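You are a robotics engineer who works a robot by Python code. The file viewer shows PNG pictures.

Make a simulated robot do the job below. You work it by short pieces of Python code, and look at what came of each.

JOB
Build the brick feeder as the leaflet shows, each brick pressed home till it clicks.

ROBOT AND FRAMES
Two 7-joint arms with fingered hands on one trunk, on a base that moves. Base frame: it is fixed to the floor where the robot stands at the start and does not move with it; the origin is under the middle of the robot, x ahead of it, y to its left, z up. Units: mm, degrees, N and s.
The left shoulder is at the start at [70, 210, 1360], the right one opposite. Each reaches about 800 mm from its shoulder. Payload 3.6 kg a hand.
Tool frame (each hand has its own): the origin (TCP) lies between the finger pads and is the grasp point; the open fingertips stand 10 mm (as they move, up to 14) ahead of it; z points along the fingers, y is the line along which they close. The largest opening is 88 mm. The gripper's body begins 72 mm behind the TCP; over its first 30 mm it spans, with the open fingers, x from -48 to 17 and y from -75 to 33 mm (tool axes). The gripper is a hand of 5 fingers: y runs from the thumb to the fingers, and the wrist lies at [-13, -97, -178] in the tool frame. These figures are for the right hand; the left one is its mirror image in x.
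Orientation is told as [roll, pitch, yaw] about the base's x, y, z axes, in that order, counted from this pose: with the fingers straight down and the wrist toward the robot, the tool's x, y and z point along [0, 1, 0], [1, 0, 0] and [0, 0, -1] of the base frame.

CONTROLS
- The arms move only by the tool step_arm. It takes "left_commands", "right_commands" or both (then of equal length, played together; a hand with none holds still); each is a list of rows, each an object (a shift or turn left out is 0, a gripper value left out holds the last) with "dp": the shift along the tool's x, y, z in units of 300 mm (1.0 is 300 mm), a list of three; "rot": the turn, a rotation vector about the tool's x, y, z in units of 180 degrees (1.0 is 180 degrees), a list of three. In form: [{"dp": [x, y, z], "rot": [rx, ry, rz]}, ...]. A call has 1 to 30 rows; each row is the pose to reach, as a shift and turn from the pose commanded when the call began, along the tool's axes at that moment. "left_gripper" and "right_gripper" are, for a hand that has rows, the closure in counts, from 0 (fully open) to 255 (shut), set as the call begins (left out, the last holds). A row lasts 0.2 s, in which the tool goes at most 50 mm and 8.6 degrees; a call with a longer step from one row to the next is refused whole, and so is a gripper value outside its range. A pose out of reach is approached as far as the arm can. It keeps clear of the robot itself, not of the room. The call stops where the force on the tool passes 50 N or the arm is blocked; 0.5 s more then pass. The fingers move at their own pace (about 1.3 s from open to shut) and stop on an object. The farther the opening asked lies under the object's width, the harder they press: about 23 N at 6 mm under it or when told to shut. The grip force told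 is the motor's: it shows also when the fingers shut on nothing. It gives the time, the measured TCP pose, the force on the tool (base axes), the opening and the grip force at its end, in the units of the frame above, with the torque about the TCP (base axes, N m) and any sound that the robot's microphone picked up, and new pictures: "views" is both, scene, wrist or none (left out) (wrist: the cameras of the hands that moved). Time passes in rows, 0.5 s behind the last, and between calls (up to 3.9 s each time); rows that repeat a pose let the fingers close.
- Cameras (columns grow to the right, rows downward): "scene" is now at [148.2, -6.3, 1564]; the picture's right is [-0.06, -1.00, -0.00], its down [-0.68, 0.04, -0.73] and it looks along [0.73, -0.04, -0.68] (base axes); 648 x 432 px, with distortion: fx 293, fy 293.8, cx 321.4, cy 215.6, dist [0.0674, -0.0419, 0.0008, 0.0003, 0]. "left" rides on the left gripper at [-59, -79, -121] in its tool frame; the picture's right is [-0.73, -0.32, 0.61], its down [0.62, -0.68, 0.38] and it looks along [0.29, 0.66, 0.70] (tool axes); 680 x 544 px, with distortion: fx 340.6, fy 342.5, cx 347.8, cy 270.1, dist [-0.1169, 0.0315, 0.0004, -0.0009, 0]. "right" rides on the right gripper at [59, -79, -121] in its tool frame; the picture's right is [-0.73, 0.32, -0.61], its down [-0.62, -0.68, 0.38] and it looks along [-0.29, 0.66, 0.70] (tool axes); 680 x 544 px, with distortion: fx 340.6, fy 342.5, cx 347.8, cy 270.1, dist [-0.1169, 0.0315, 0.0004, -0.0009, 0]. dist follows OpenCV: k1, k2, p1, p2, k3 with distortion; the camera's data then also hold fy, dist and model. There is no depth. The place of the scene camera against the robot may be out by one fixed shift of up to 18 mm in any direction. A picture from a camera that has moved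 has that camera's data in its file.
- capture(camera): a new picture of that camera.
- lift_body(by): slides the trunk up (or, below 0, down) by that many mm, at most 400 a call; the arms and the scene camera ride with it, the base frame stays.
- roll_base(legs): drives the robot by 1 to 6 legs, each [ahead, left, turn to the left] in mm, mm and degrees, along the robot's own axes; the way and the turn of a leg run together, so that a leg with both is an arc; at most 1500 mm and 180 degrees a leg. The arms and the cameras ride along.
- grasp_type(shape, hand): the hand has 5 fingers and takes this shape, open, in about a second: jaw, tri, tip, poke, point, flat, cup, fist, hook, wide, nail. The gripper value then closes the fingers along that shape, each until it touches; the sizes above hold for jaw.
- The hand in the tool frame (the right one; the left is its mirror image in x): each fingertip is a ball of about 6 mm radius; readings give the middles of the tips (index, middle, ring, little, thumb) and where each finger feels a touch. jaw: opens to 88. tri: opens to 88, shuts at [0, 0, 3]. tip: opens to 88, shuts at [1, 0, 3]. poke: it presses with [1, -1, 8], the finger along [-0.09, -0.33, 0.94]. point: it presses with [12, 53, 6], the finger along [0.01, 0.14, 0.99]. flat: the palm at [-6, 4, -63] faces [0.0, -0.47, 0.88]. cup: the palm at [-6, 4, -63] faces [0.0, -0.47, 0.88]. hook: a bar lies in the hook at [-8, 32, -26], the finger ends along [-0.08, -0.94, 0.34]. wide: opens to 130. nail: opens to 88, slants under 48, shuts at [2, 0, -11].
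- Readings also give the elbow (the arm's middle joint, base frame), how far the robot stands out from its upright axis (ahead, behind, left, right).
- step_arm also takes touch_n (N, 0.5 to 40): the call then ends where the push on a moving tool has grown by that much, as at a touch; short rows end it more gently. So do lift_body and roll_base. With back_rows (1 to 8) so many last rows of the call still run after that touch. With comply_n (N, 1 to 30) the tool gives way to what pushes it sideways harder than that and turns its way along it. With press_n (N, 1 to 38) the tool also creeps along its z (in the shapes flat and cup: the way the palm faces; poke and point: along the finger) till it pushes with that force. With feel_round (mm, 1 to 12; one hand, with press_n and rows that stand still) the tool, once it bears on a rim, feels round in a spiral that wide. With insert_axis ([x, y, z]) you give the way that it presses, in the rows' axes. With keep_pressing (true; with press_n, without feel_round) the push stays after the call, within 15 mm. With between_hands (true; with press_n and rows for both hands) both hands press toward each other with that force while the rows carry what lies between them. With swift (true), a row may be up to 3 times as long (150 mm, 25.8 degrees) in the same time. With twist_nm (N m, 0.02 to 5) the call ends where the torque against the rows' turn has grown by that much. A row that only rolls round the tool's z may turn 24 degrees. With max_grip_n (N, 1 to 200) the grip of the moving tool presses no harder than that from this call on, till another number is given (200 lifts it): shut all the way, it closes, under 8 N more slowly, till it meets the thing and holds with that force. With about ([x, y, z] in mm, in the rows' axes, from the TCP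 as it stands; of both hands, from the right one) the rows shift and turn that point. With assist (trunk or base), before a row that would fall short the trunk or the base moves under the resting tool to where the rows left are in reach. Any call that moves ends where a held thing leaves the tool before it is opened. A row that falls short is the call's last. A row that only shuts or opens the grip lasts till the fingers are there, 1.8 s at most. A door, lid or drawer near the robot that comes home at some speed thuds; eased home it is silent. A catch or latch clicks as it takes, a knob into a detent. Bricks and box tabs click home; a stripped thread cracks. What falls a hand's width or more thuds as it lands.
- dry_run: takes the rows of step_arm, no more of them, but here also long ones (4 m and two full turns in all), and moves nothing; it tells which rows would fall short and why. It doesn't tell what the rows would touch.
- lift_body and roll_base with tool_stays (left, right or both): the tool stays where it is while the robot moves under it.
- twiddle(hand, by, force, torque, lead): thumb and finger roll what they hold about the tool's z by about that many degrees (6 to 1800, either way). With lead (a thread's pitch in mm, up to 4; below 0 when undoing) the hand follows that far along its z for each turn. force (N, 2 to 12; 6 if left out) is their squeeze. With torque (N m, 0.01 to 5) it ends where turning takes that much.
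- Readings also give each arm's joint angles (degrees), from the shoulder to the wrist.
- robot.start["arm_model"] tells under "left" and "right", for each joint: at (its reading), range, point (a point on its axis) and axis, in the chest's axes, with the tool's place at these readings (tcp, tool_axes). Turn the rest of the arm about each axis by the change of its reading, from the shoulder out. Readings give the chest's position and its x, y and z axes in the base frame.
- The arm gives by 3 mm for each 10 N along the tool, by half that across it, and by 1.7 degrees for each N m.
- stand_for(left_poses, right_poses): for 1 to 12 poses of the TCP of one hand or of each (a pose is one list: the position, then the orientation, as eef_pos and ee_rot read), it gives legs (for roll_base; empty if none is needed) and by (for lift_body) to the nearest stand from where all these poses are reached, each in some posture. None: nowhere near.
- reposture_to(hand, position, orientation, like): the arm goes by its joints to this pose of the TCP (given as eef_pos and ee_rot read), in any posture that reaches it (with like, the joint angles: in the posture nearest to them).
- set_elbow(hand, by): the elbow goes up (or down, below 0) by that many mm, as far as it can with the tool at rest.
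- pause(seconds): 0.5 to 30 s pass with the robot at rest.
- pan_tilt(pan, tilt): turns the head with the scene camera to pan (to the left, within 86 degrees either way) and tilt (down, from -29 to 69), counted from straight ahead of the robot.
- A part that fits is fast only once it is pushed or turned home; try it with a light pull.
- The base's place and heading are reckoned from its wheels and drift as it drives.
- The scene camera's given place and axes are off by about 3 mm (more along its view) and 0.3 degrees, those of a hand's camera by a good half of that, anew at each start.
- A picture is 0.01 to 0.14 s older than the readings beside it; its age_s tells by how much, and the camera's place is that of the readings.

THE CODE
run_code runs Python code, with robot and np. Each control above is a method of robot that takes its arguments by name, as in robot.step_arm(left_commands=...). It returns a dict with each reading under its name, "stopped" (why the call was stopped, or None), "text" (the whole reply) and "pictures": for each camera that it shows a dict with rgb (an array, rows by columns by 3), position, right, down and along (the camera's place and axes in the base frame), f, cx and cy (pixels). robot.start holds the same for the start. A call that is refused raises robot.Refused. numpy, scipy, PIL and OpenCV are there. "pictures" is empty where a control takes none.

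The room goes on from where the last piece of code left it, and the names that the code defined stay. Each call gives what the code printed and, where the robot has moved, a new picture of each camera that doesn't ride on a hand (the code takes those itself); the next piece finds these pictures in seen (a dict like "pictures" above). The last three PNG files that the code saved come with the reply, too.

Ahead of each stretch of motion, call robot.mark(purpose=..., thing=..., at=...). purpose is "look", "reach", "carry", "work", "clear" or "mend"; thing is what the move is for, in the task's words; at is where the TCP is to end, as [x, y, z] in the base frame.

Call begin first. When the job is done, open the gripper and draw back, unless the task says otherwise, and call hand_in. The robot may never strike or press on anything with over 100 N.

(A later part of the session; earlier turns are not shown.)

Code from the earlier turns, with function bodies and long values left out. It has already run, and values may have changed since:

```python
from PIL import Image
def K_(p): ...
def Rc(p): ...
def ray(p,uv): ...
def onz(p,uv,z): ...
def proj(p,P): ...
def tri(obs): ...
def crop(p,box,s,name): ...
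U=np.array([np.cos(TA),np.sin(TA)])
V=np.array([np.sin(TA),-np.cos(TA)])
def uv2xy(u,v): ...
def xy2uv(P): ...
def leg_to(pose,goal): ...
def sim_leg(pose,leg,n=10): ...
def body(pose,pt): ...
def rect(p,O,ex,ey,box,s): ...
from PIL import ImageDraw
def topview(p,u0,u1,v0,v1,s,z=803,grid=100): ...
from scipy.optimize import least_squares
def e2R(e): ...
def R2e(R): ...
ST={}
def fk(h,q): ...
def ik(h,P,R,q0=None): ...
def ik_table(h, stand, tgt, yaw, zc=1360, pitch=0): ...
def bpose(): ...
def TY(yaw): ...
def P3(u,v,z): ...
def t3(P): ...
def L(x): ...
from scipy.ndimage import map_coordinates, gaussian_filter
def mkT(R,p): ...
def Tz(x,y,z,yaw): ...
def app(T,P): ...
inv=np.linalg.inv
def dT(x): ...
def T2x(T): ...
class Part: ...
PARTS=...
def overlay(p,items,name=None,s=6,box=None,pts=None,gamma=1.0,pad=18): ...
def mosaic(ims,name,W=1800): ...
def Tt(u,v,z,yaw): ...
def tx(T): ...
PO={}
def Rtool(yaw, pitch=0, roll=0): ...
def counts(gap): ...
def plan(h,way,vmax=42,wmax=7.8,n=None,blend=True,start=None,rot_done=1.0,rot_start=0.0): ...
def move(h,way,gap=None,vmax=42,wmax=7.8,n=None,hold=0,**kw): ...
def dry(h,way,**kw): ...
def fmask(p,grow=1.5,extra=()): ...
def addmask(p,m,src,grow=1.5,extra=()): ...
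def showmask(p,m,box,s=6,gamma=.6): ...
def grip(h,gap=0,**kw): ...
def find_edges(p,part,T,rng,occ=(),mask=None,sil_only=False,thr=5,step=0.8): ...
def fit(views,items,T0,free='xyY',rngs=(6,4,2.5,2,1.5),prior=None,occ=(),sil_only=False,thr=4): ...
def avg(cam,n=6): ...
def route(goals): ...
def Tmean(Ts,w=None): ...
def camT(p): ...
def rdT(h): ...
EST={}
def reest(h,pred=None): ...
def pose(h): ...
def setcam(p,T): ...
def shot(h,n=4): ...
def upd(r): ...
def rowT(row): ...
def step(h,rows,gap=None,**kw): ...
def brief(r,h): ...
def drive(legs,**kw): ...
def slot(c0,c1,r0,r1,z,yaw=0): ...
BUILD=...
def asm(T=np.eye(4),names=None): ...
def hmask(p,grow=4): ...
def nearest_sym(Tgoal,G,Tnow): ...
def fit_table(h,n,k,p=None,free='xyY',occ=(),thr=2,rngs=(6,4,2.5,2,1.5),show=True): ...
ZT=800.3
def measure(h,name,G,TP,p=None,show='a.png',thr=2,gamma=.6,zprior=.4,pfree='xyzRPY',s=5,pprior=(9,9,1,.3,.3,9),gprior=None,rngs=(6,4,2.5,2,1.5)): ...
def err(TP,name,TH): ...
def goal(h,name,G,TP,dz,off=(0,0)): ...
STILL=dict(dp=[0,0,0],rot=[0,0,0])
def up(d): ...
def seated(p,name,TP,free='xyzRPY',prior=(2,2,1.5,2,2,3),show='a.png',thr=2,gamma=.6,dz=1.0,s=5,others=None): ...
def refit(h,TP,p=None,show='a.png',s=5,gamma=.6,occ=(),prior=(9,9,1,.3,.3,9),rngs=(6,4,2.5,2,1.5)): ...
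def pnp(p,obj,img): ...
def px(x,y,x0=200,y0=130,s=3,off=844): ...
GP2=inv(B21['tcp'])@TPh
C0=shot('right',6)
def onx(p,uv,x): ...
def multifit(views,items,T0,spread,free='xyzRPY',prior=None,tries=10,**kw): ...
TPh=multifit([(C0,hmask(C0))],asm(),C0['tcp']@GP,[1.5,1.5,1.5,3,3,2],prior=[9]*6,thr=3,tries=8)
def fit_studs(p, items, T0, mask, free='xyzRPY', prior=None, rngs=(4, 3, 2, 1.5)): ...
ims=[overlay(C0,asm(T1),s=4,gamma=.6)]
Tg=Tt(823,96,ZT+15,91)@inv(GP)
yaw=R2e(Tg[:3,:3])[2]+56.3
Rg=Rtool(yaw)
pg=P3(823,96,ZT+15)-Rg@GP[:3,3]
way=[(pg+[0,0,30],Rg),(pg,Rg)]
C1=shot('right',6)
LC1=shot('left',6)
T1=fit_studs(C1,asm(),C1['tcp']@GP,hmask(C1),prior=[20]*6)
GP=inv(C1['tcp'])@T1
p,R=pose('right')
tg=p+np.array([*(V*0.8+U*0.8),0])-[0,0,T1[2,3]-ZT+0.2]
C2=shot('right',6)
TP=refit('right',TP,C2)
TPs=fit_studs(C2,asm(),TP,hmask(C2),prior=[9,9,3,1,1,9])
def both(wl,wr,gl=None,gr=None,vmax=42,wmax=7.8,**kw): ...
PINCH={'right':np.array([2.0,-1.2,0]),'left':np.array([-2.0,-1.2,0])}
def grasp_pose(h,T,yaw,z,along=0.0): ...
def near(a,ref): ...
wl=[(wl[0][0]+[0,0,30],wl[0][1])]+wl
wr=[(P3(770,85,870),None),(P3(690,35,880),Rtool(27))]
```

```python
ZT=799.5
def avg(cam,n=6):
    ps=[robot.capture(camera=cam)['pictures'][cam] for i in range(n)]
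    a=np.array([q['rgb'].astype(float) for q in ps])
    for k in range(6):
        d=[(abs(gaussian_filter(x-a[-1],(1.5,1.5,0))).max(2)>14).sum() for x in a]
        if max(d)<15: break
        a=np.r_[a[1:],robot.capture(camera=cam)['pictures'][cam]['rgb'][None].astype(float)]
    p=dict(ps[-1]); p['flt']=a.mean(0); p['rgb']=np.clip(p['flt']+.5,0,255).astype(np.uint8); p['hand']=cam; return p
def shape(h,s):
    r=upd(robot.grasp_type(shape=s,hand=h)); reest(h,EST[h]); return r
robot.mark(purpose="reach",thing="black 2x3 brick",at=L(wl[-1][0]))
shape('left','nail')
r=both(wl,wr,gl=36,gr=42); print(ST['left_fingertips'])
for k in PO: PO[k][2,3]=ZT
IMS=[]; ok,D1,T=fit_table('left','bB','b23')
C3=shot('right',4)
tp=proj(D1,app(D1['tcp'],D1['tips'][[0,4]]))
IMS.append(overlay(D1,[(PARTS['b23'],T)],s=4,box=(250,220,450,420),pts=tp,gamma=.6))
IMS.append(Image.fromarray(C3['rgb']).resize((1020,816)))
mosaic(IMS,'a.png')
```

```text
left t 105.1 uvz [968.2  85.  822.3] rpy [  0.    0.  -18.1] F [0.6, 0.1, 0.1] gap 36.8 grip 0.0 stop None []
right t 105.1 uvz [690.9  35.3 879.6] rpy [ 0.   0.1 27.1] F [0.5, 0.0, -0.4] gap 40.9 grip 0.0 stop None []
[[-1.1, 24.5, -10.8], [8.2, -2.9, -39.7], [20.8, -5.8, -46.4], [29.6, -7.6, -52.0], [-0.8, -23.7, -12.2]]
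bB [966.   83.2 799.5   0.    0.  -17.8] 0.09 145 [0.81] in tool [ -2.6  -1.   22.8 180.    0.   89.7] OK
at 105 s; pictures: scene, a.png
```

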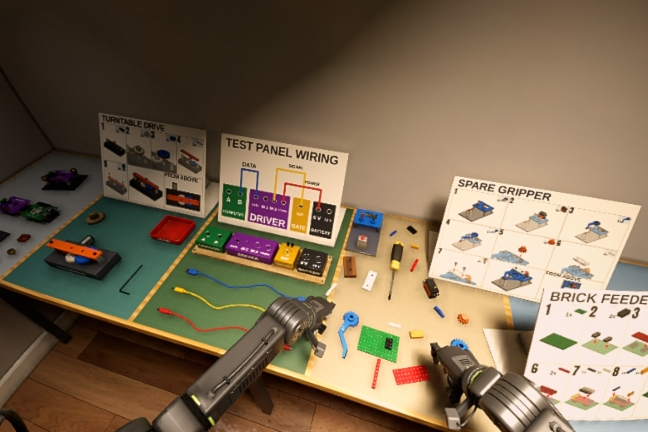

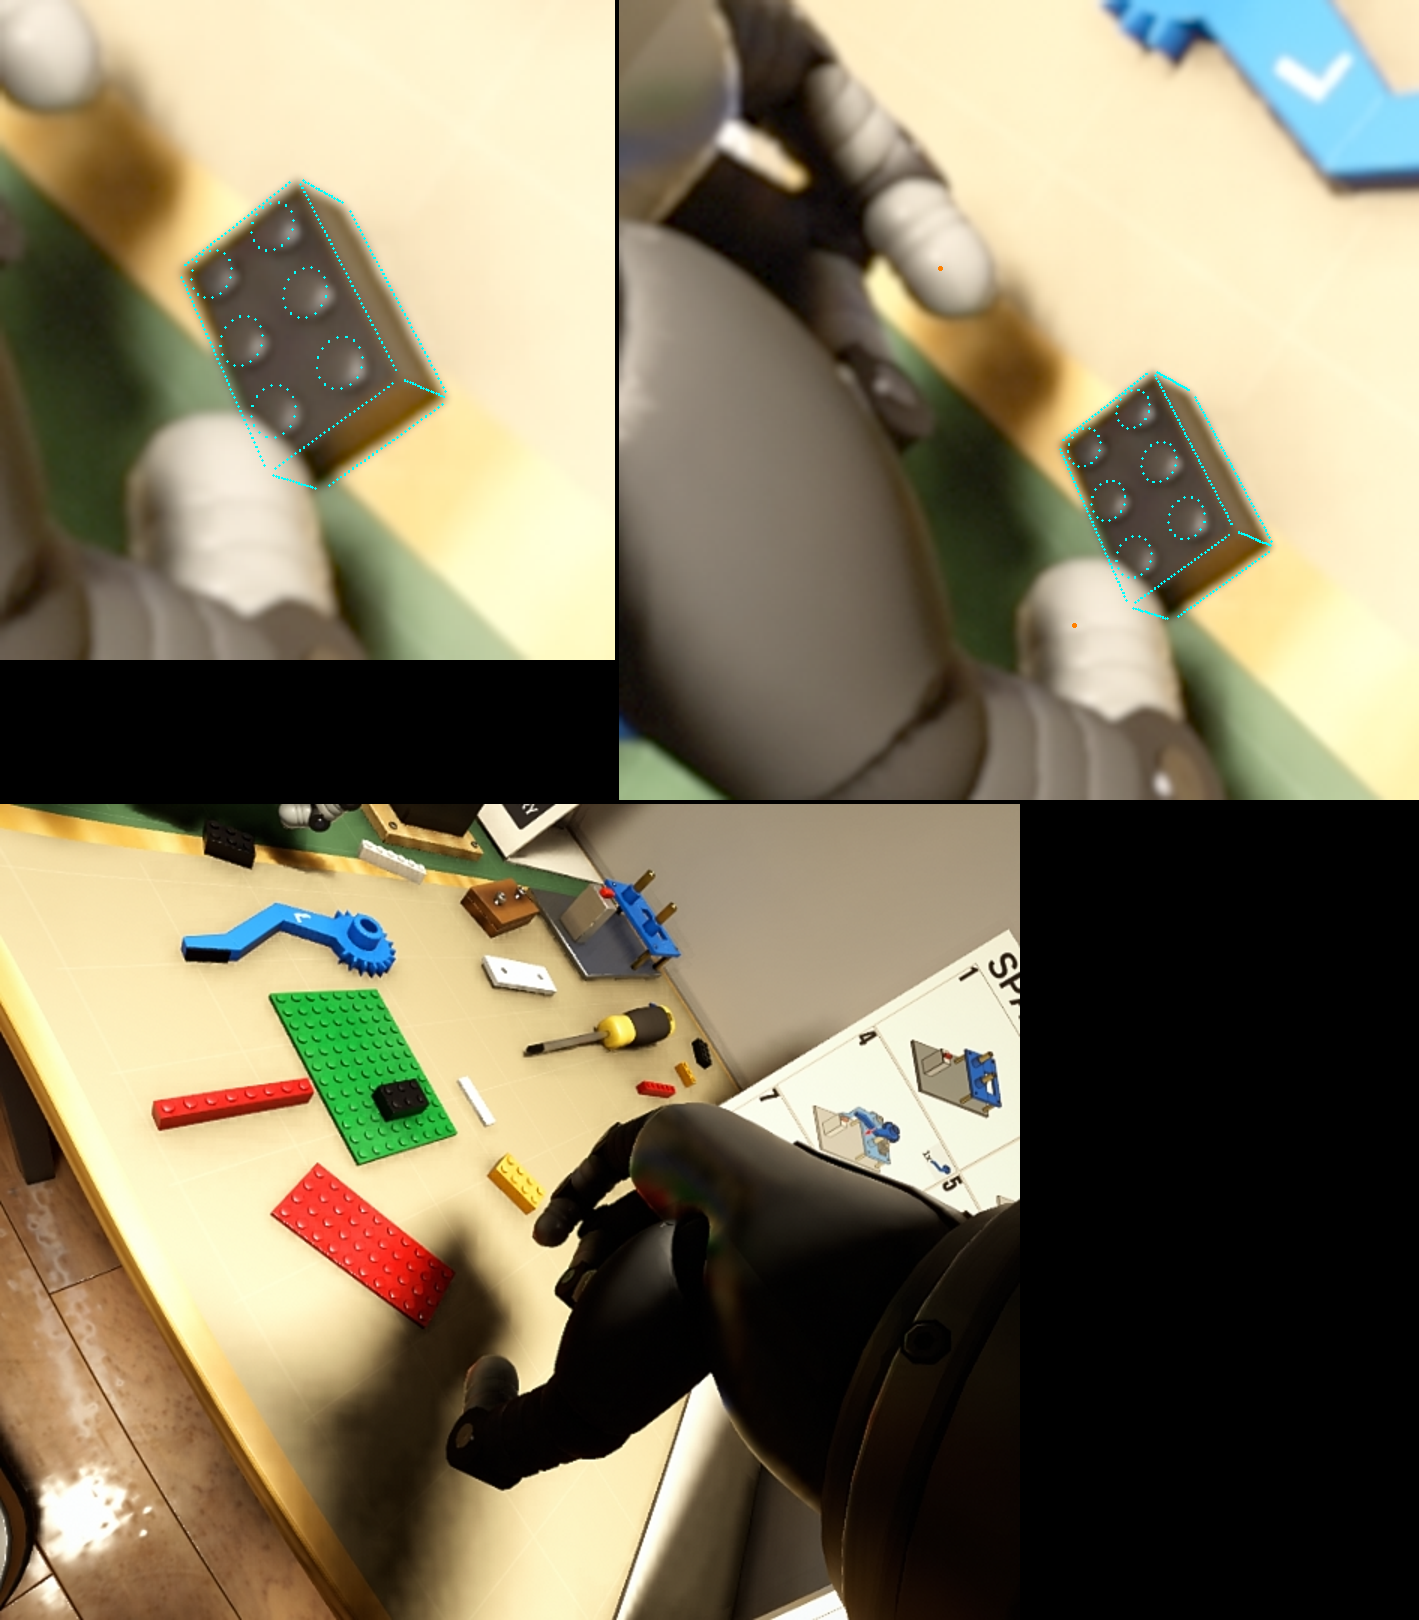

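```python
def pick_down(h,n,k,yaw_ref,z,across,force=5,along=0.0,close=True):
    T=PO[n]; yaw=near(tx(T)[5]+(90 if across else 0),yaw_ref)
    c,R=grasp_pose(h,T,yaw,z,along)
    move(h,[(c,R)],vmax=9)
    ok,p,T=fit_table(h,n,k); print(ST.get(h+'_touch'))
    if not ok or abs(ST[h+'_wrist_force'][2])>3 or not close: return None
    step(h,[STILL]*3,gap=0,max_grip_n=force); print(ST[h+'_fingertips'],ST.get(h+'_touch'))
    ok,p,T=fit_table(h,n,k)
    return inv(p['tcp'])@T
IMS=[]
robot.mark(purpose="reach",thing="black 2x3 brick",at=L(grasp_pose('left',PO['bB'],-18,798)[0]))
G=pick_down('left','bB','b23',0,798.0,False)
mosaic(IMS,'a.png')
```

```text
left t 106.6 uvz [967.2  84.6 798.3] rpy [ -0.    0.  -17.8] F [0.4, -0.5, 0.2] gap 36.8 grip 0.0 stop None []
bB [965.9  83.1 799.5   0.    0.  -17.8] 0.13 119 [0.96] in tool [  -1.7   -1.1   -1.2 -180.     0.    90. ] OK
None
left t 108.4 uvz [967.   84.4 798.6] rpy [ -0.1   0.1 -17.8] F [-0.03, 0.21, 0.58] gap 18.7 grip 4.7 stop None []
[[-2.4, 14.9, -10.3], [7.7, -2.6, -46.0], [20.9, -6.1, -50.3], [29.1, -6.0, -56.3], [-1.7, -16.9, -10.7]] [[-1.5, 11.4, -9.8], None, None, None, [-0.8, -12.7, -9.8]]
bB [965.9  82.3 799.5   0.    0.  -18.2] 0.13 89 [0.93] in tool [  -1.6   -1.7   -0.9 -179.9    0.1   90.5] OK
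at 108 s; pictures: scene, a.png
```

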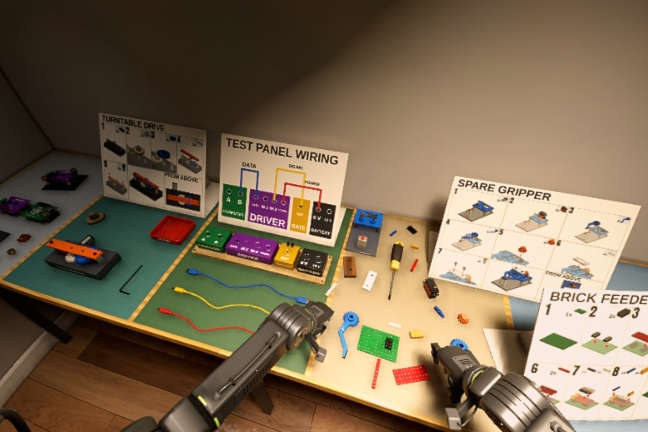

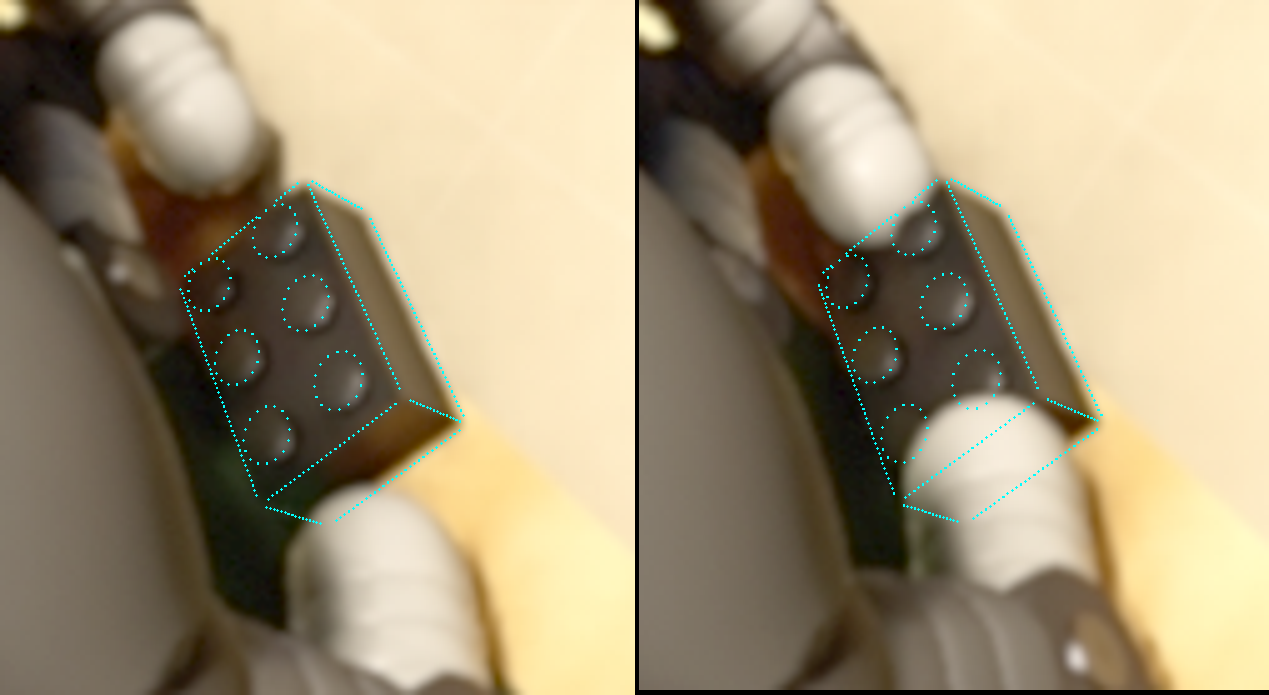

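```python
def other(h): return 'left' if h=='right' else 'right'
def fit_asm(p,TP,m,occ=(),names=None,rngs=(5,3,2,1.5)):
    return fit([(p,m)],asm(names=names),TP,free='xyzRPY',prior=(9,9,1.5,.4,.4,9),rngs=rngs,occ=occ,thr=3)
def measure2(h,name,G,TP,stereo=True,gprior=(1.5,1.5,.6,1.5,1.5,2),thr=2,gamma=.6,s=4.5,show=True,pad=14):
    part=PARTS[BUILD[name][0]]; p=shot(h,6); m=hmask(p); TH0=p['tcp']@G
    TP=fit_asm(p,TP,m,[(part,TH0)]); print(' plate',tx(TP),fit.med,fit.n,'moved',fit.x)
    views=[(p,m)]
    if stereo:
        q=shot(other(h),6); mq=addmask(q,hmask(q).astype(np.uint8),p,3)
        TQ=fit_asm(q,TP,mq,[(part,TH0)]); print(' plate (other cam)',T2x(inv(TP)@TQ),fit.med,fit.n)
        setcam(q,TP@inv(TQ)@camT(q)); q['tcp']=TP@inv(TQ)@q['tcp']; mq=addmask(q,hmask(q).astype(np.uint8),p,3); views.append((q,mq))
    TH=fit(views,part,TH0,free='xyzRPY',prior=gprior,thr=thr,rngs=(4,2.5,2,1.5),occ=asm(TP))
    G=inv(p['tcp'])@TH; e=err(TP,name,TH)
    print(' held',T2x(G),fit.med,[len(E[1]) for E in fit.E],'moved',fit.x,'sd',fit.sd); print(' ERR',e)
    if show: mosaic([overlay(v,[(part,TH)]+asm(TP),s=s*(1 if i==0 else 1.2),gamma=gamma,pad=pad) for i,(v,_) in enumerate(views)],'a.png',W=2000)
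    measure2.views=views; measure2.TH=TH
    return G,TP,np.array(e)
def level(Tg):  # keep the tool upright
    return Tg
Tg=goal('left','bB',G,TP,6); p,R=pose('left')
way=[(p+[0,0,36],None),(Tg[:3,3]+[0,0,26],Tg[:3,:3]),(Tg[:3,3],Tg[:3,:3])]
dry('left',way,vmax=28)
robot.mark(purpose="carry",thing="black 2x3 brick",at=L(Tg[:3,3]))
r=move('left',way,vmax=28); print(ST['left_fingertips'],ST.get('left_touch'))
G,TP,e=measure2('left','bB',G,TP)
```

```text
8 every row is in reach
left fingertips at the last pose, as now bent (base frame): [[1091.0, 724.0, 818.0], [1089.0, 744.0, 854.0], [1098.0, 754.0, 859.0], [1106.0, 759.0, 864.0], [1073.0, 750.0, 819.0]]
left t 110.6 uvz [846.3 101.  806.9] rpy [-0.1  0.1 -0. ] F [0.5, -0.7, 2.9] gap 18.7 grip 4.8 stop None []
[[-2.5, 13.8, -11.1], [8.1, -2.4, -46.9], [20.9, -5.1, -53.2], [29.9, -6.6, -57.3], [-1.7, -16.9, -10.7]] [[0.2, 10.8, -6.5], None, None, None, [-0.2, -13.1, -5.8]]
 plate [822.   94.3 799.3   0.1  -0.1  89.9] 0.15 413 moved [ 0.2  1.2  0.  -0.  -0.2 -0.1]
 plate (other cam) [-0.9 -2.2 -0.3  0.   0.1 -0.1] 0.09 614
 held [ -2.2  -2.6  -0.9 179.3   0.7  90.1] 0.38 [85, 47] moved [-0.9 -0.7 -0.  -0.8 -0.7  0.3] sd [0.3 0.2 0.3 0.6 0.8 0.4]
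 ERR [-1.84, -0.03, 5.24, -0.69, 0.97, -0.04]
at 111 s; pictures: scene
```

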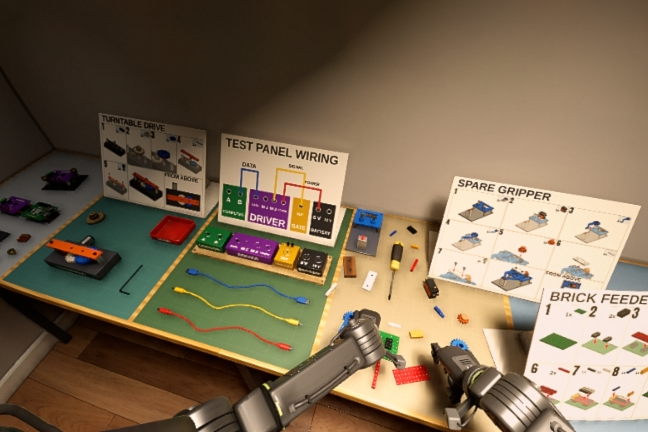

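```python
(p,m),(q,mq)=measure2.views; TH=measure2.TH
mosaic([overlay(p,[(PARTS['b23'],TH)],s=7,gamma=.55,pad=30),overlay(q,[(PARTS['b23'],TH)],s=9,gamma=.55,pad=30)],'a.png',W=1900)
crop(q,(130,60,380,260),5,'b.png')
```

```text
at 111 s; pictures: a.png, b.png
```

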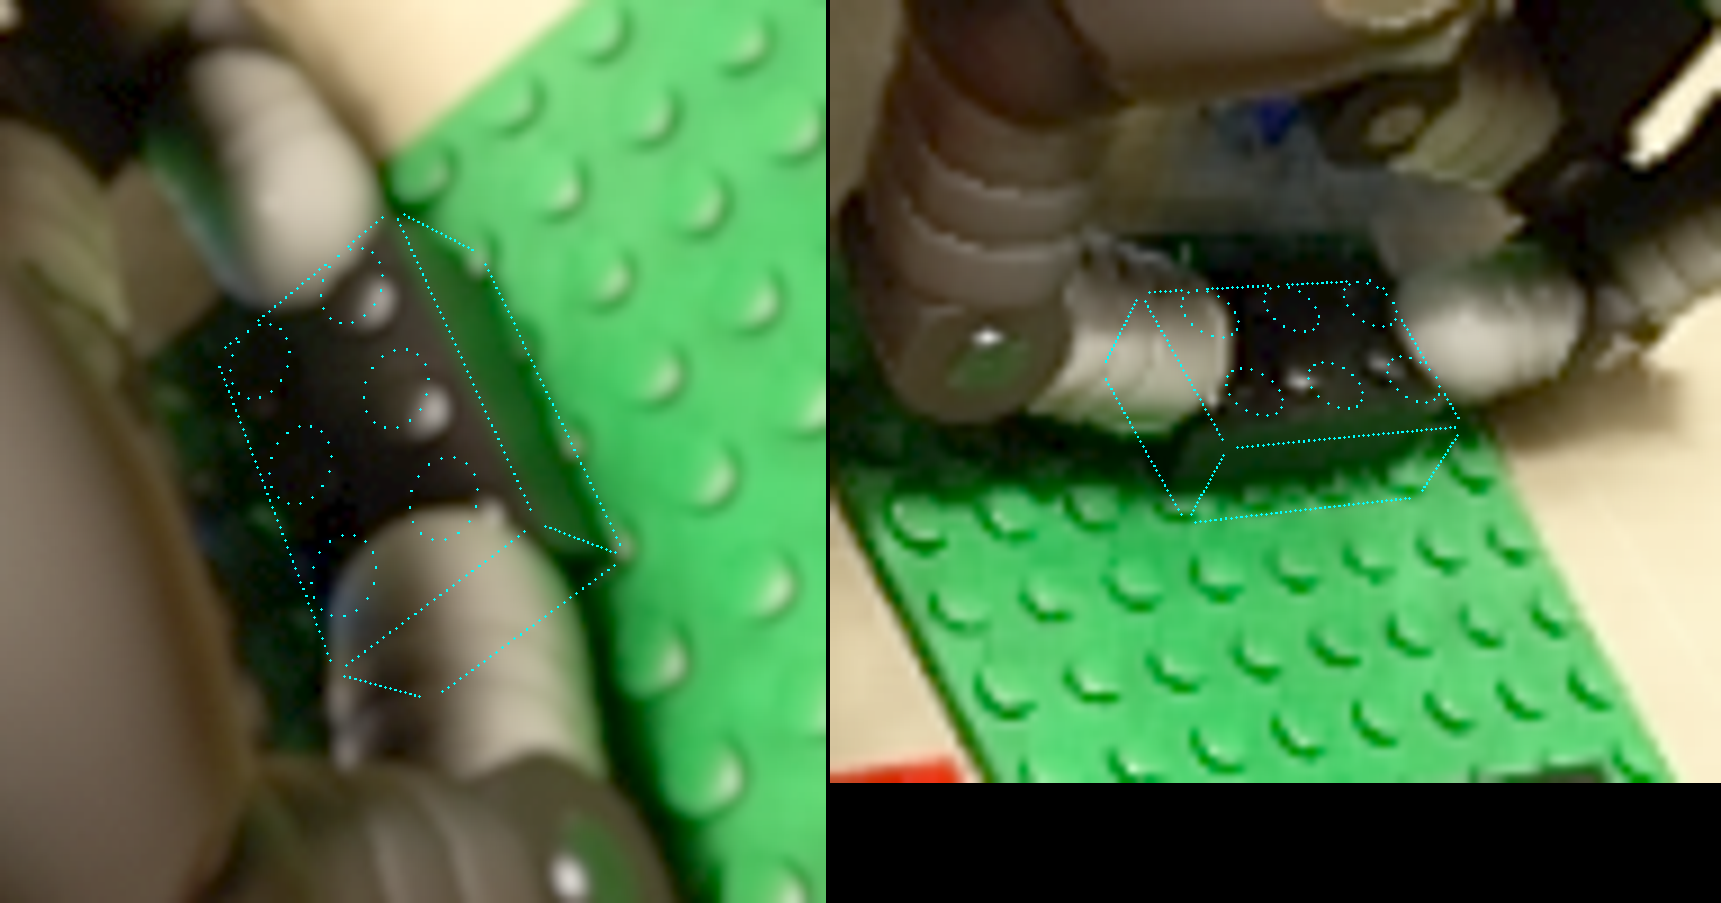

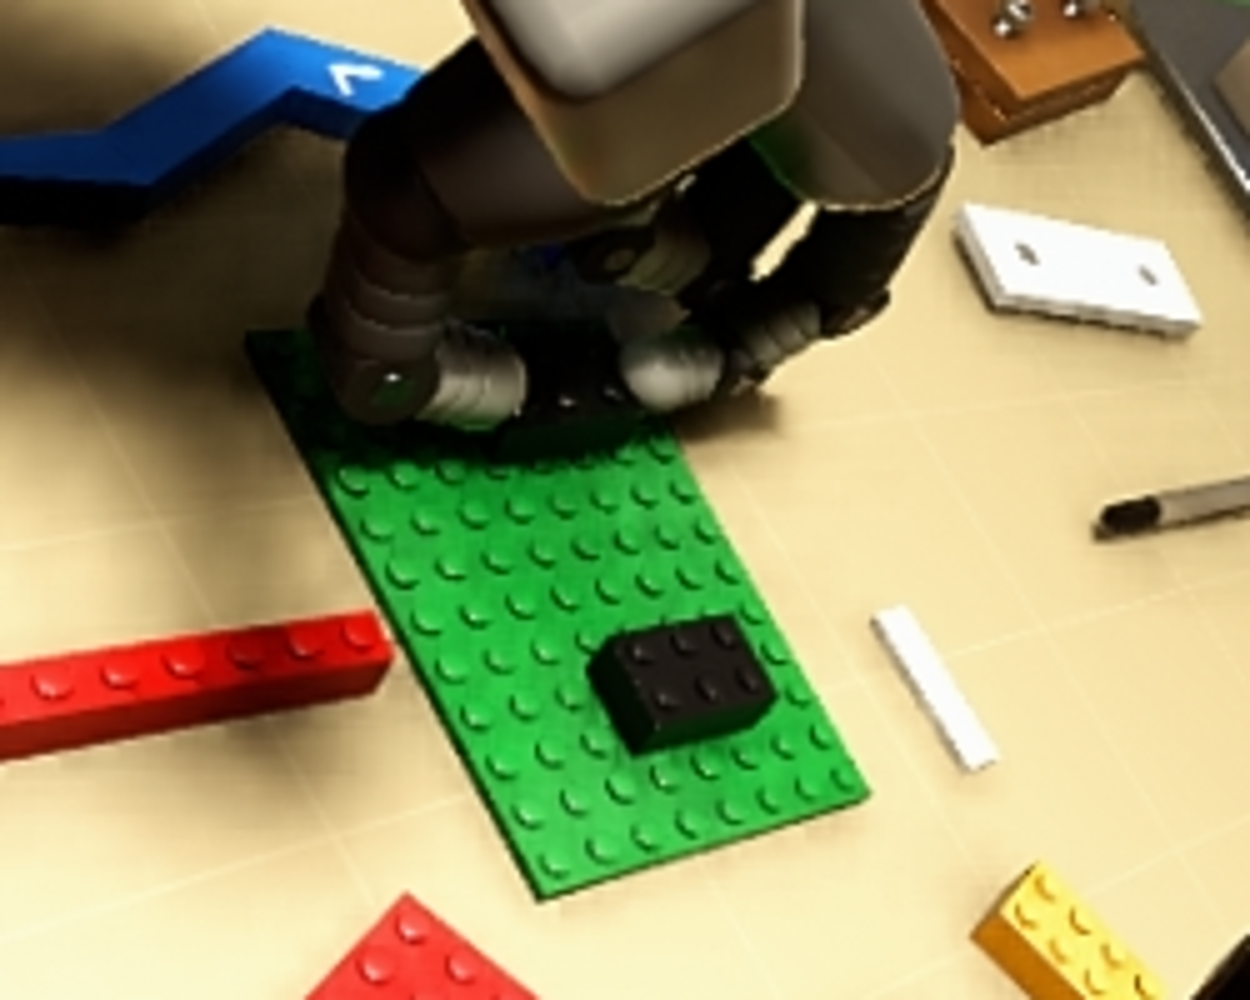

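```python
views=[(p,m),(q,mq)]
T=multifit(views,PARTS['b23'],TH,[1.5,1.5,2,10,4,3],prior=[5,5,5,20,10,10],thr=2,tries=24,rngs=(4,2.5,2,1.5),occ=asm(TP))
print(err(TP,'bB',T),fit.med,fit.n,fit.score,T2x(inv(p['tcp'])@T))
print('tips',app(inv(T)@p['tcp'],p['tips'][[0,4]]))
mosaic([overlay(p,[(PARTS['b23'],T)],s=7,gamma=.45,pad=30),overlay(q,[(PARTS['b23'],T)],s=9,gamma=.45,pad=30)],'a.png',W=1900)
```

```text
[-3.64, 8.39, 10.12, -6.01, -22.83, -1.31] 0.31 128 77 [  -4.1  -11.    -5.7 -156.8    5.6   92.6]
tips [[25.2  3.6  1.6]
 [-5.4  4.1  4.3]]
at 111 s; pictures: a.png
```

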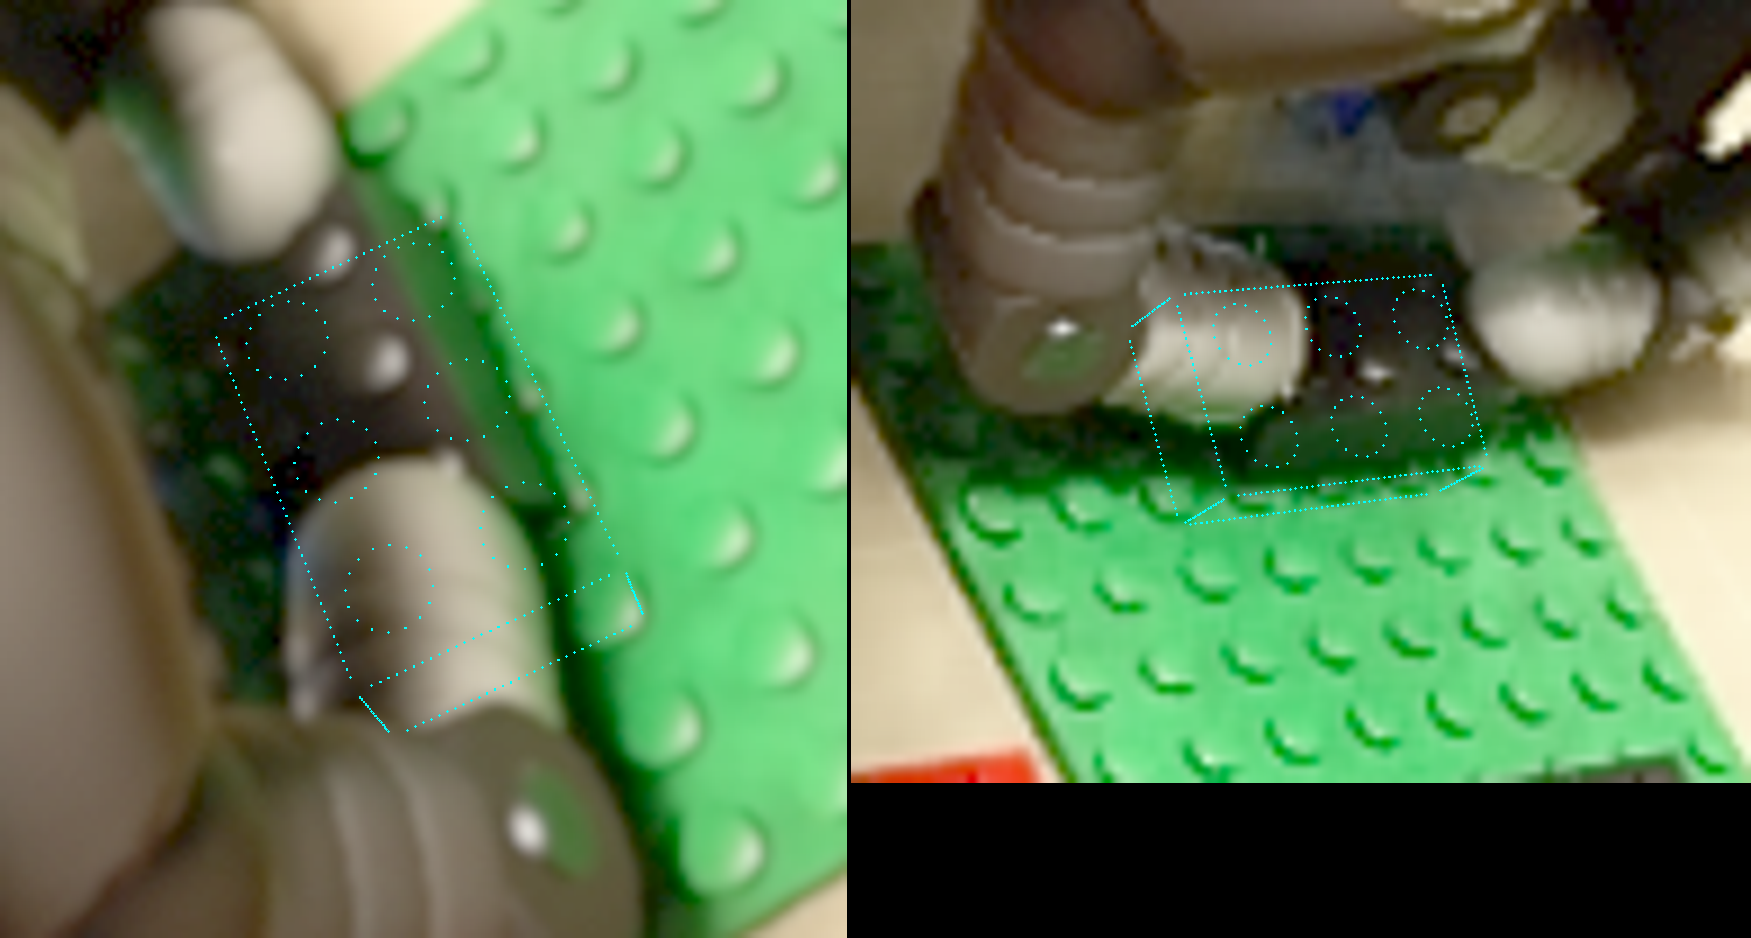

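```python
ims=[]
for dz in (1.8,):
    T=multifit(views,PARTS['b23'],TP@Tz(0,0,dz,0)@BUILD['bB'][1],[1.5,1.5,0,0,0,2],free='xyY',thr=2,tries=10,rngs=(4,2.5,2,1.5),occ=asm(TP))
    print(err(TP,'bB',T),fit.med,fit.n,fit.score,T2x(inv(p['tcp'])@T))
    print('tips',app(inv(T)@p['tcp'],p['tips'][[0,4]]))
    ims+=[overlay(p,[(PARTS['b23'],T)],s=7,gamma=.45,pad=30),overlay(q,[(PARTS['b23'],T)],s=9,gamma=.45,pad=30)]
T=multifit(views,PARTS['b23'],T,[.7,.7,.7,3,3,1],prior=[3,3,3,10,10,5],thr=2,tries=10,rngs=(3,2,1.5),occ=asm(TP))
print(err(TP,'bB',T),fit.med,fit.n,fit.score,T2x(inv(p['tcp'])@T))
ims+=[overlay(p,[(PARTS['b23'],T)],s=7,gamma=.45,pad=30),overlay(q,[(PARTS['b23'],T)],s=9,gamma=.45,pad=30)]
mosaic(ims,'a.png',W=1900)
```

```text
[-3.84, 0.06, 1.8, 0.0, 0.0, 12.22] 0.43 142 61 [  -4.2   -2.7    2.6  179.8   -0.1 -102.1]
tips [[-16.5   1.7  13.7]
 [ 13.3  -5.5  13.3]]
[-6.11, -0.2, 2.69, -1.49, 2.9, 12.32] 0.52 168 63 [  -6.5   -2.4    1.7 -177.2   -1.3 -102.3]
at 111 s; pictures: a.png
```

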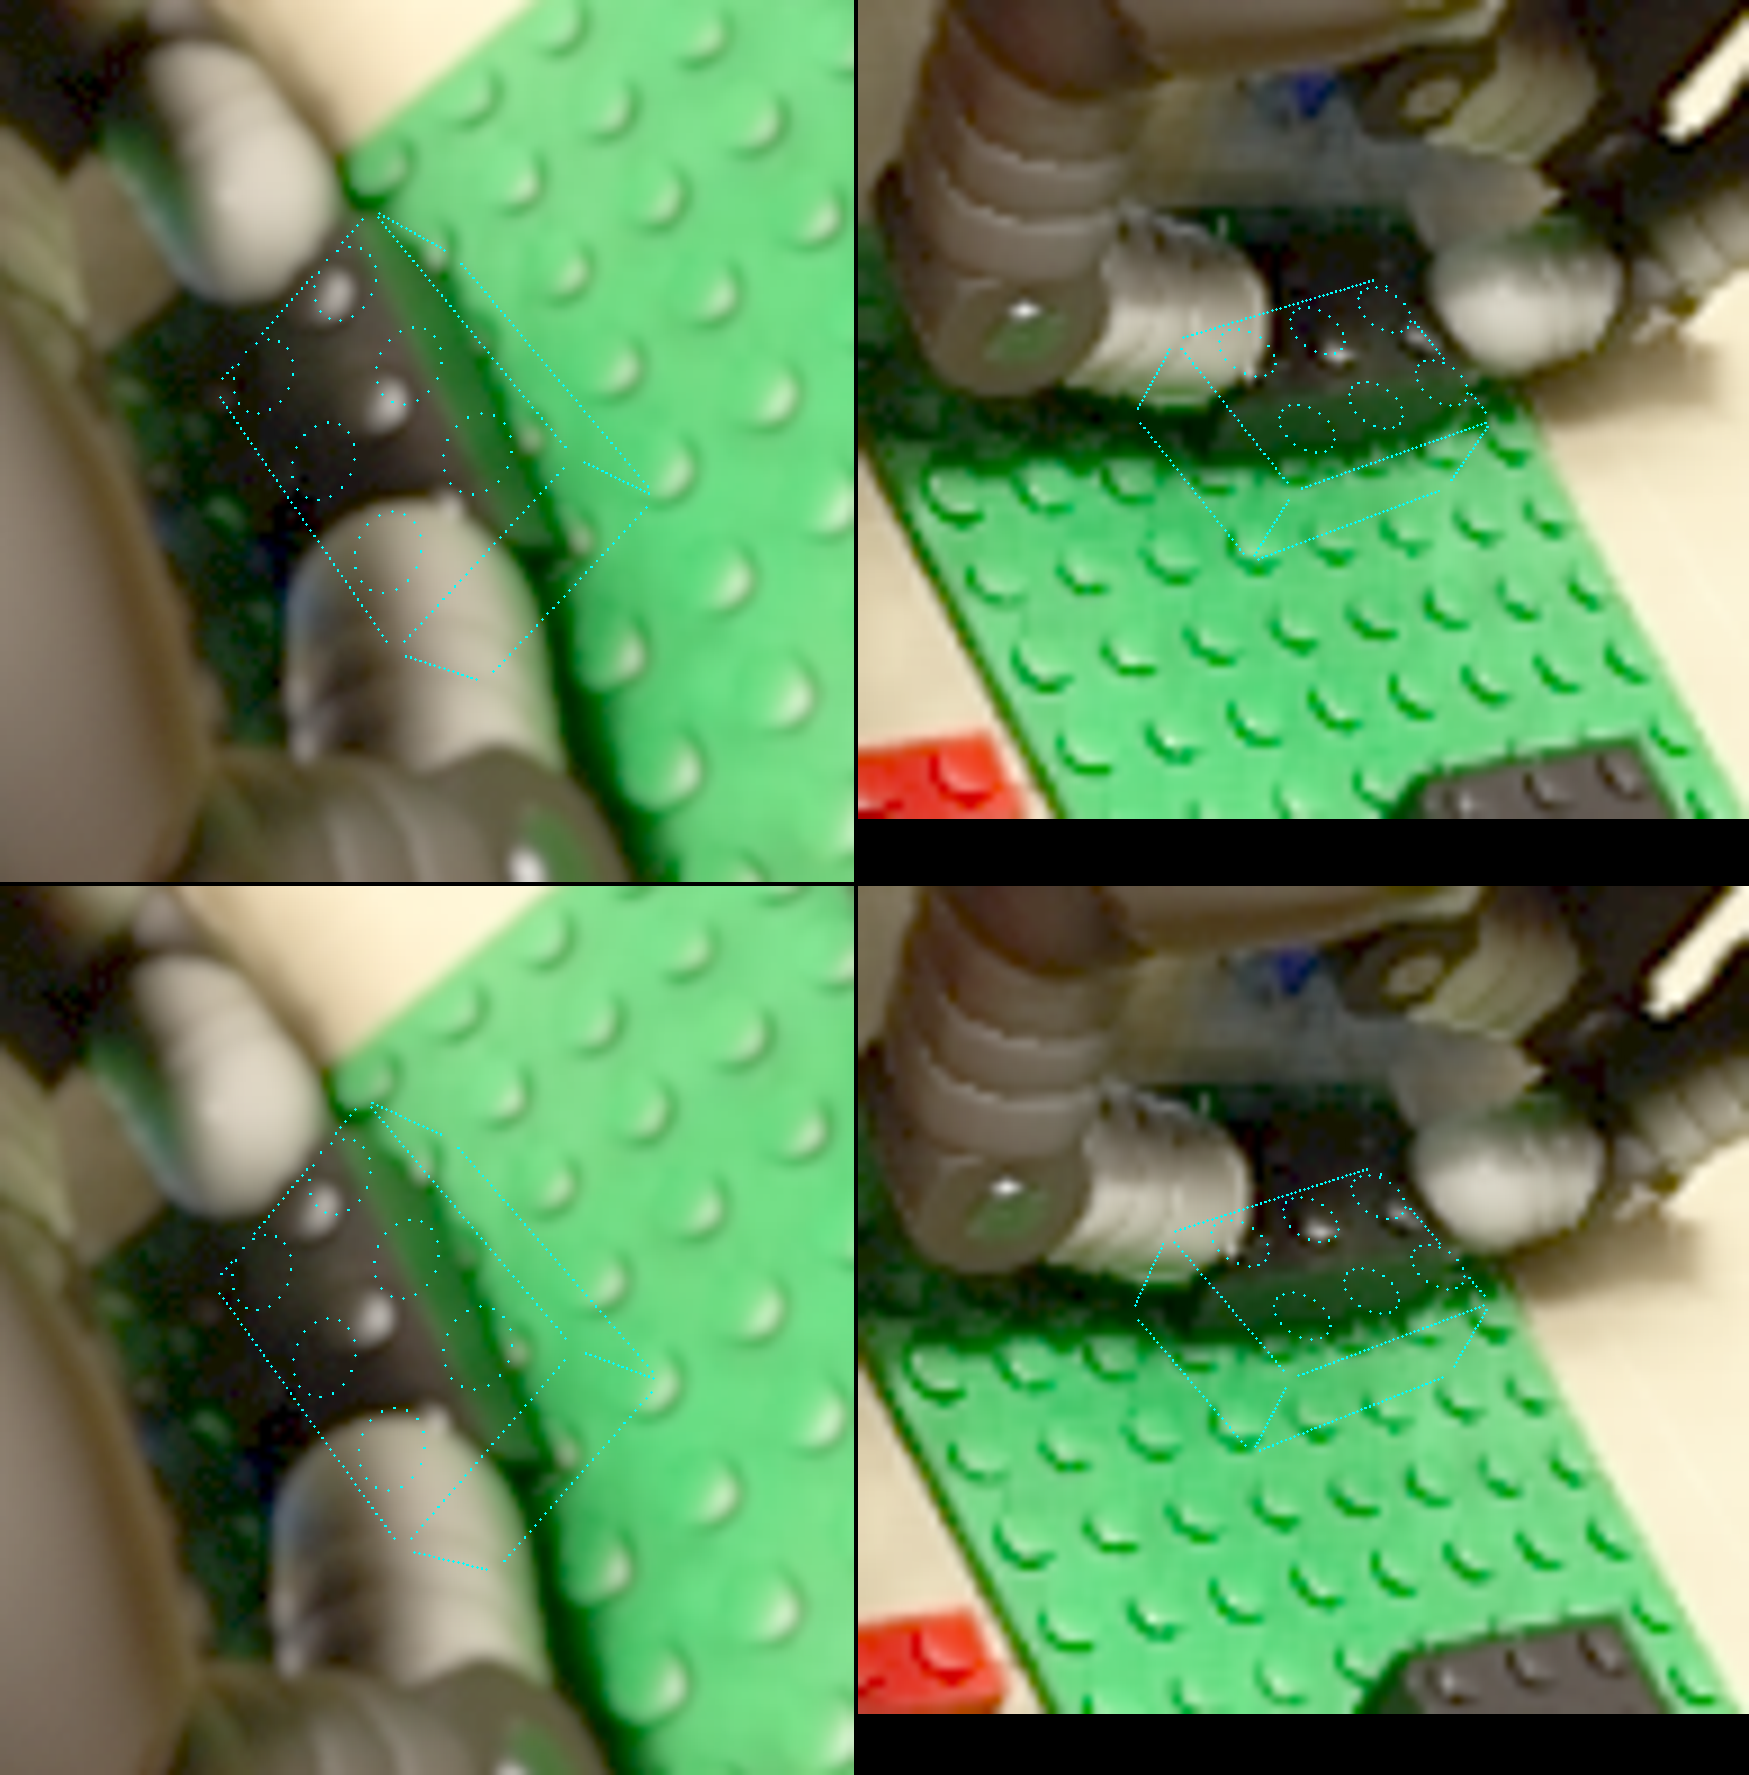

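```python
def grid(p,box,s,gamma=.5,step=10,pts=None):
    a=np.clip(255*(p.get('flt',p['rgb'])/255.)**gamma,0,255).astype(np.uint8)
    im=Image.fromarray(a).crop(box); im=im.resize((im.width*s,im.height*s),Image.BICUBIC); d=ImageDraw.Draw(im)
    for x in range(-(-box[0]//step)*step,box[2],step):
        X=(x-box[0]+.5)*s; d.text((X+2,0),str(x),fill=(255,255,0))
        for y in range(-(-box[1]//step)*step,box[3],step):
            Y=(y-box[1]+.5)*s; d.line([X-3,Y,X+3,Y],fill=(255,0,255)); d.line([X,Y-3,X,Y+3],fill=(255,0,255))
    for y in range(-(-box[1]//step)*step,box[3],step): d.text((0,(y-box[1]+.5)*s),str(y),fill=(255,255,0))
    if pts is not None:
        for x,y in (np.array(pts).reshape(-1,2)-np.array(box[:2])+0.5)*s: d.ellipse([x-3,y-3,x+3,y+3],outline=(0,255,255))
    return im
mosaic([grid(p,(310,285,390,375),11),grid(q,(215,120,280,165),15)],'a.png',W=1900)
```

```text
at 111 s; pictures: a.png
```

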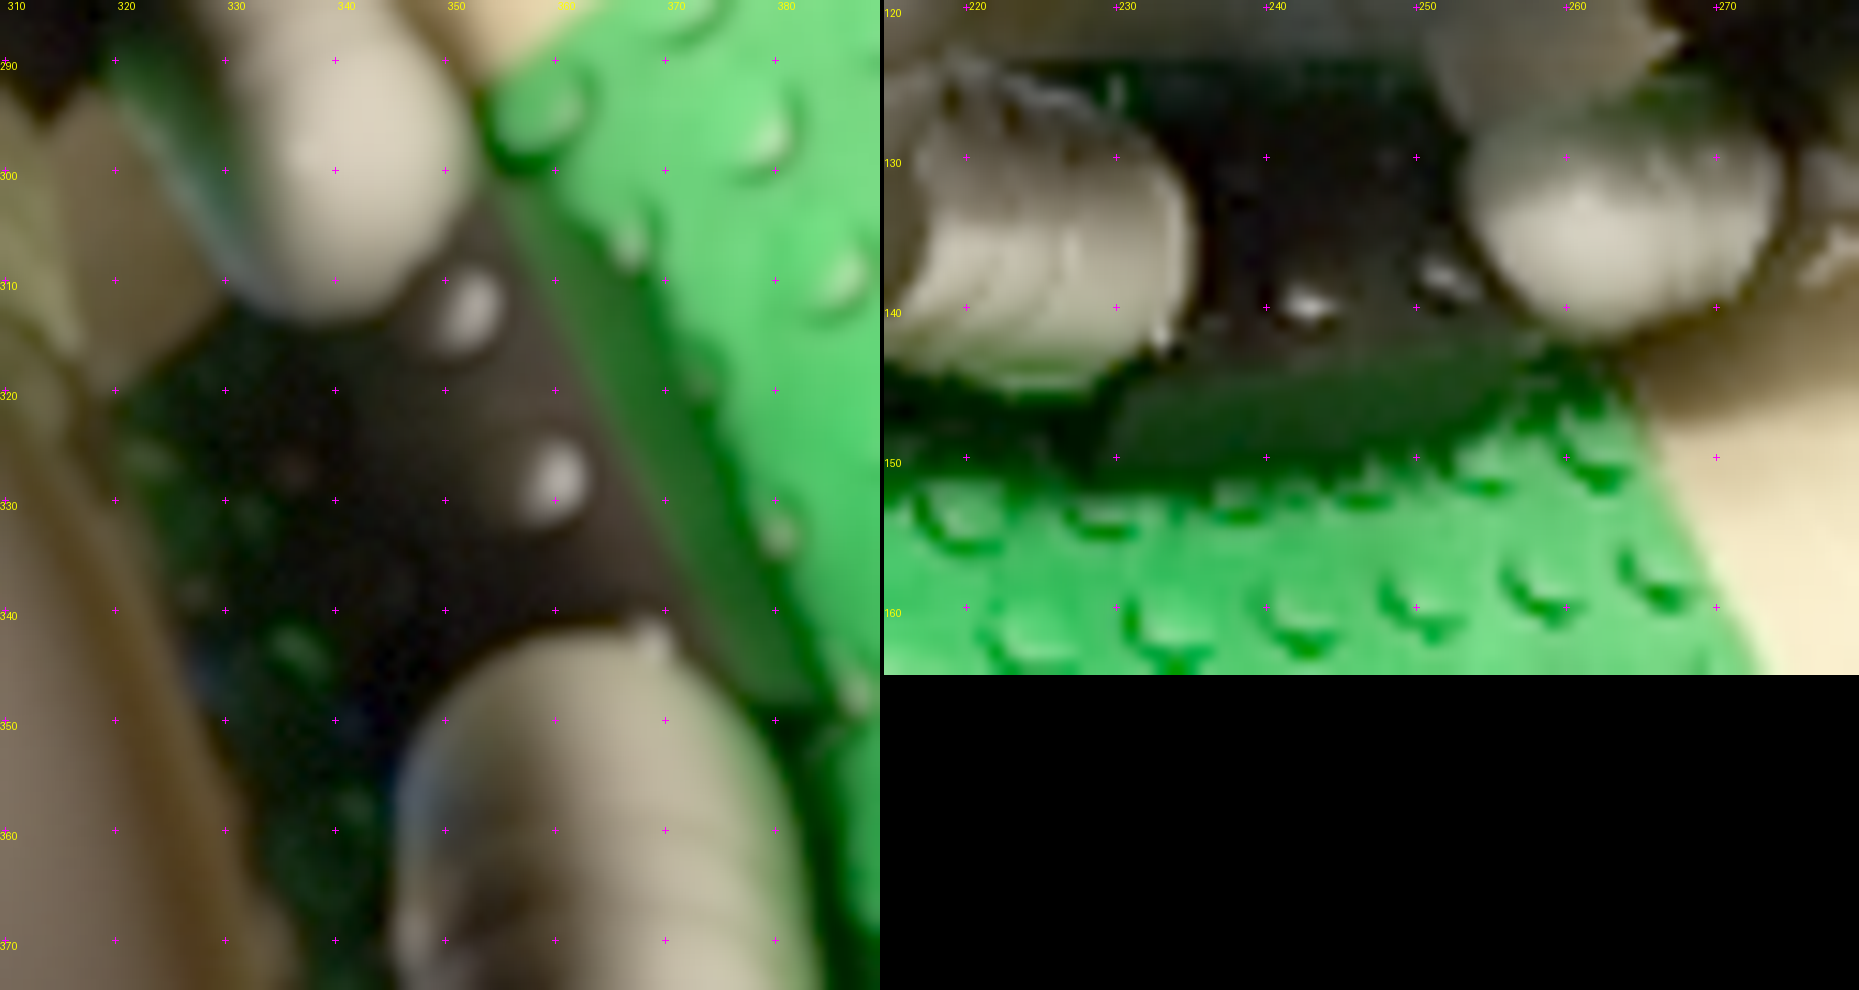

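```python
for n,a,b in [('top far',(353.3,301.5),(259,141.5)),('top near',(377,348),(231,145)),('bot near',(385,349),(228.5,152)),('bot far',(364,307),(256,148)),('stud mid',(360,328),(243,140))]:
    X,res=tri([(p,a),(q,b)]); print(n,app(inv(TP),X),res)
print('slot face: X=16, Y=-16 (far) .. 8 (near), z 3.2..12.8')
print('tips',app(inv(TP)@p['tcp'],p['tips'][[0,4]]))
print('fingers',app(inv(TP)@p['tcp'],p['tips'][1:4]))
print(r['text'])
```

```text
top far [12.1 -8.9 26. ] [array([0.1, 0.7]), array([0.4, 0. ])]
top near [12.7 13.3 23. ] [array([-0.3,  2.2]), array([1.1, 0.5])]
bot near [14.3 10.  12.5] [array([-0.3,  2.2]), array([1.2, 0.5])]
bot far [11.7 -9.1 18.9] [array([-0. , -0.3]), array([-0.2, -0. ])]
stud mid [14.7  3.1 25.2] [array([-0. ,  1.9]), array([1. , 0.3])]
slot face: X=16, Y=-16 (far) .. 8 (near), z 3.2..12.8
tips [[ 22.  -20.5  18.7]
 [ 22.7  10.2  18.3]]
fingers [[32.7 -4.3 54.4]
 [45.5 -1.5 60.7]
 [54.6 -0.  64.7]]
time: 110.6
left_eef_pos: [1083.1, 737.5, 807.0]
left_ee_rot: [-0.2, 0.2, -56.4]
left_wrist_force: [0.5, -0.7, 2.9]
left_moment: [0.02, 0.04, 0.01]
left_finger_gap: 18.7
left_grasp_force: 4.8
left_shape: nail
left_fingertips: [[-2.5, 13.8, -11.1], [8.1, -2.4, -46.9], [20.9, -5.1, -53.2], [29.9, -6.6, -57.3], [-1.7, -16.9, -10.7]]
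left_touch: [[0.2, 10.8, -6.5], -, -, -, [-0.2, -13.1, -5.8]]
left_joint angles: [13.6, -1.0, -41.4, 68.5, -18.7, -51.4, 48.1]
left_elbow: [1049.5, 1106.2, 1065.9]
right_eef_pos: [918.8, 704.3, 879.9]
right_ee_rot: [0.1, 0.0, -29.1]
right_wrist_force: [0.0, -0.6, 0.1]
right_moment: [0.02, 0.03, 0.02]
right_finger_gap: 40.9
right_grasp_force: 0.1
right_shape: nail
right_fingertips: [[1.2, 26.5, -11.3], [-6.9, -2.6, -39.3], [-21.1, -6.2, -47.3], [-29.8, -7.0, -51.7], [-0.3, -29.1, -10.9]]
right_joint angles: [6.9, 44.0, -46.7, 109.3, 16.2, -47.6, 31.3]
right_elbow: [546.9, 784.1, 1127.0]
left joints allow a turn about the tool's z of: [100.0, -10.0]
trunk travel left (down, up): [-896.0, 44.0]
robot x, y, heading: [802.4, 1126.6, -53.2]
stands out: [530.0, 267.0, 274.0, 486.0]
chest position: [804.0, 1124.4, 1360.5]
chest axes: [[0.597, -0.8023, -0.0015], [0.8023, 0.597, 0.0007], [0.0003, -0.0016, 1.0]]
head pan, tilt: [15.0, 45.0]
at 111 s; pictures: none, as the robot has not moved
```

```python
def onplate(p,uv,z,TP):
    Ti=inv(TP); o=app(Ti,p['position']); d=Ti[:3,:3]@ray(p,uv)[0]; return (o+d*(z-o[2])/d[2])[:2]
print(app(inv(TP),p['position']),app(inv(TP),q['position']))
for z in (14.6,16,18,20):
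    print(z,'top far',onplate(p,(353.3,301.5),z,TP),onplate(q,(259,141.5),z,TP),'top near',onplate(p,(377,348),z,TP),onplate(q,(231,145),z,TP),'bot near',onplate(p,(385,349),z-9.6,TP),onplate(q,(228.5,152),z-9.6,TP))
mosaic([overlay(p,asm(TP),s=3.5,gamma=.6),overlay(q,asm(TP),s=5,gamma=.6)],'a.png')
```

```text
[-34.2  72.4 129.1] [-114.3  158.3  201.8]
14.6 top far [ 17.1 -18.3] [ 20.3 -19.4] top near [15.9  7.9] [19.1  7.2] bot near [16.9  5.2] [19.9  4.9]
16 top far [ 16.5 -17.2] [ 19.3 -18. ] top near [15.3  8.7] [18.1  8.3] bot near [16.3  6. ] [18.9  6. ]
18 top far [ 15.6 -15.6] [ 17.9 -16.1] top near [14.4  9.8] [16.7  9.9] bot near [15.5  7. ] [17.6  7.5]
20 top far [ 14.7 -14. ] [ 16.4 -14.2] top near [13.5 11. ] [15.3 11.6] bot near [14.6  8.1] [16.2  9.1]
at 111 s; pictures: a.png
```

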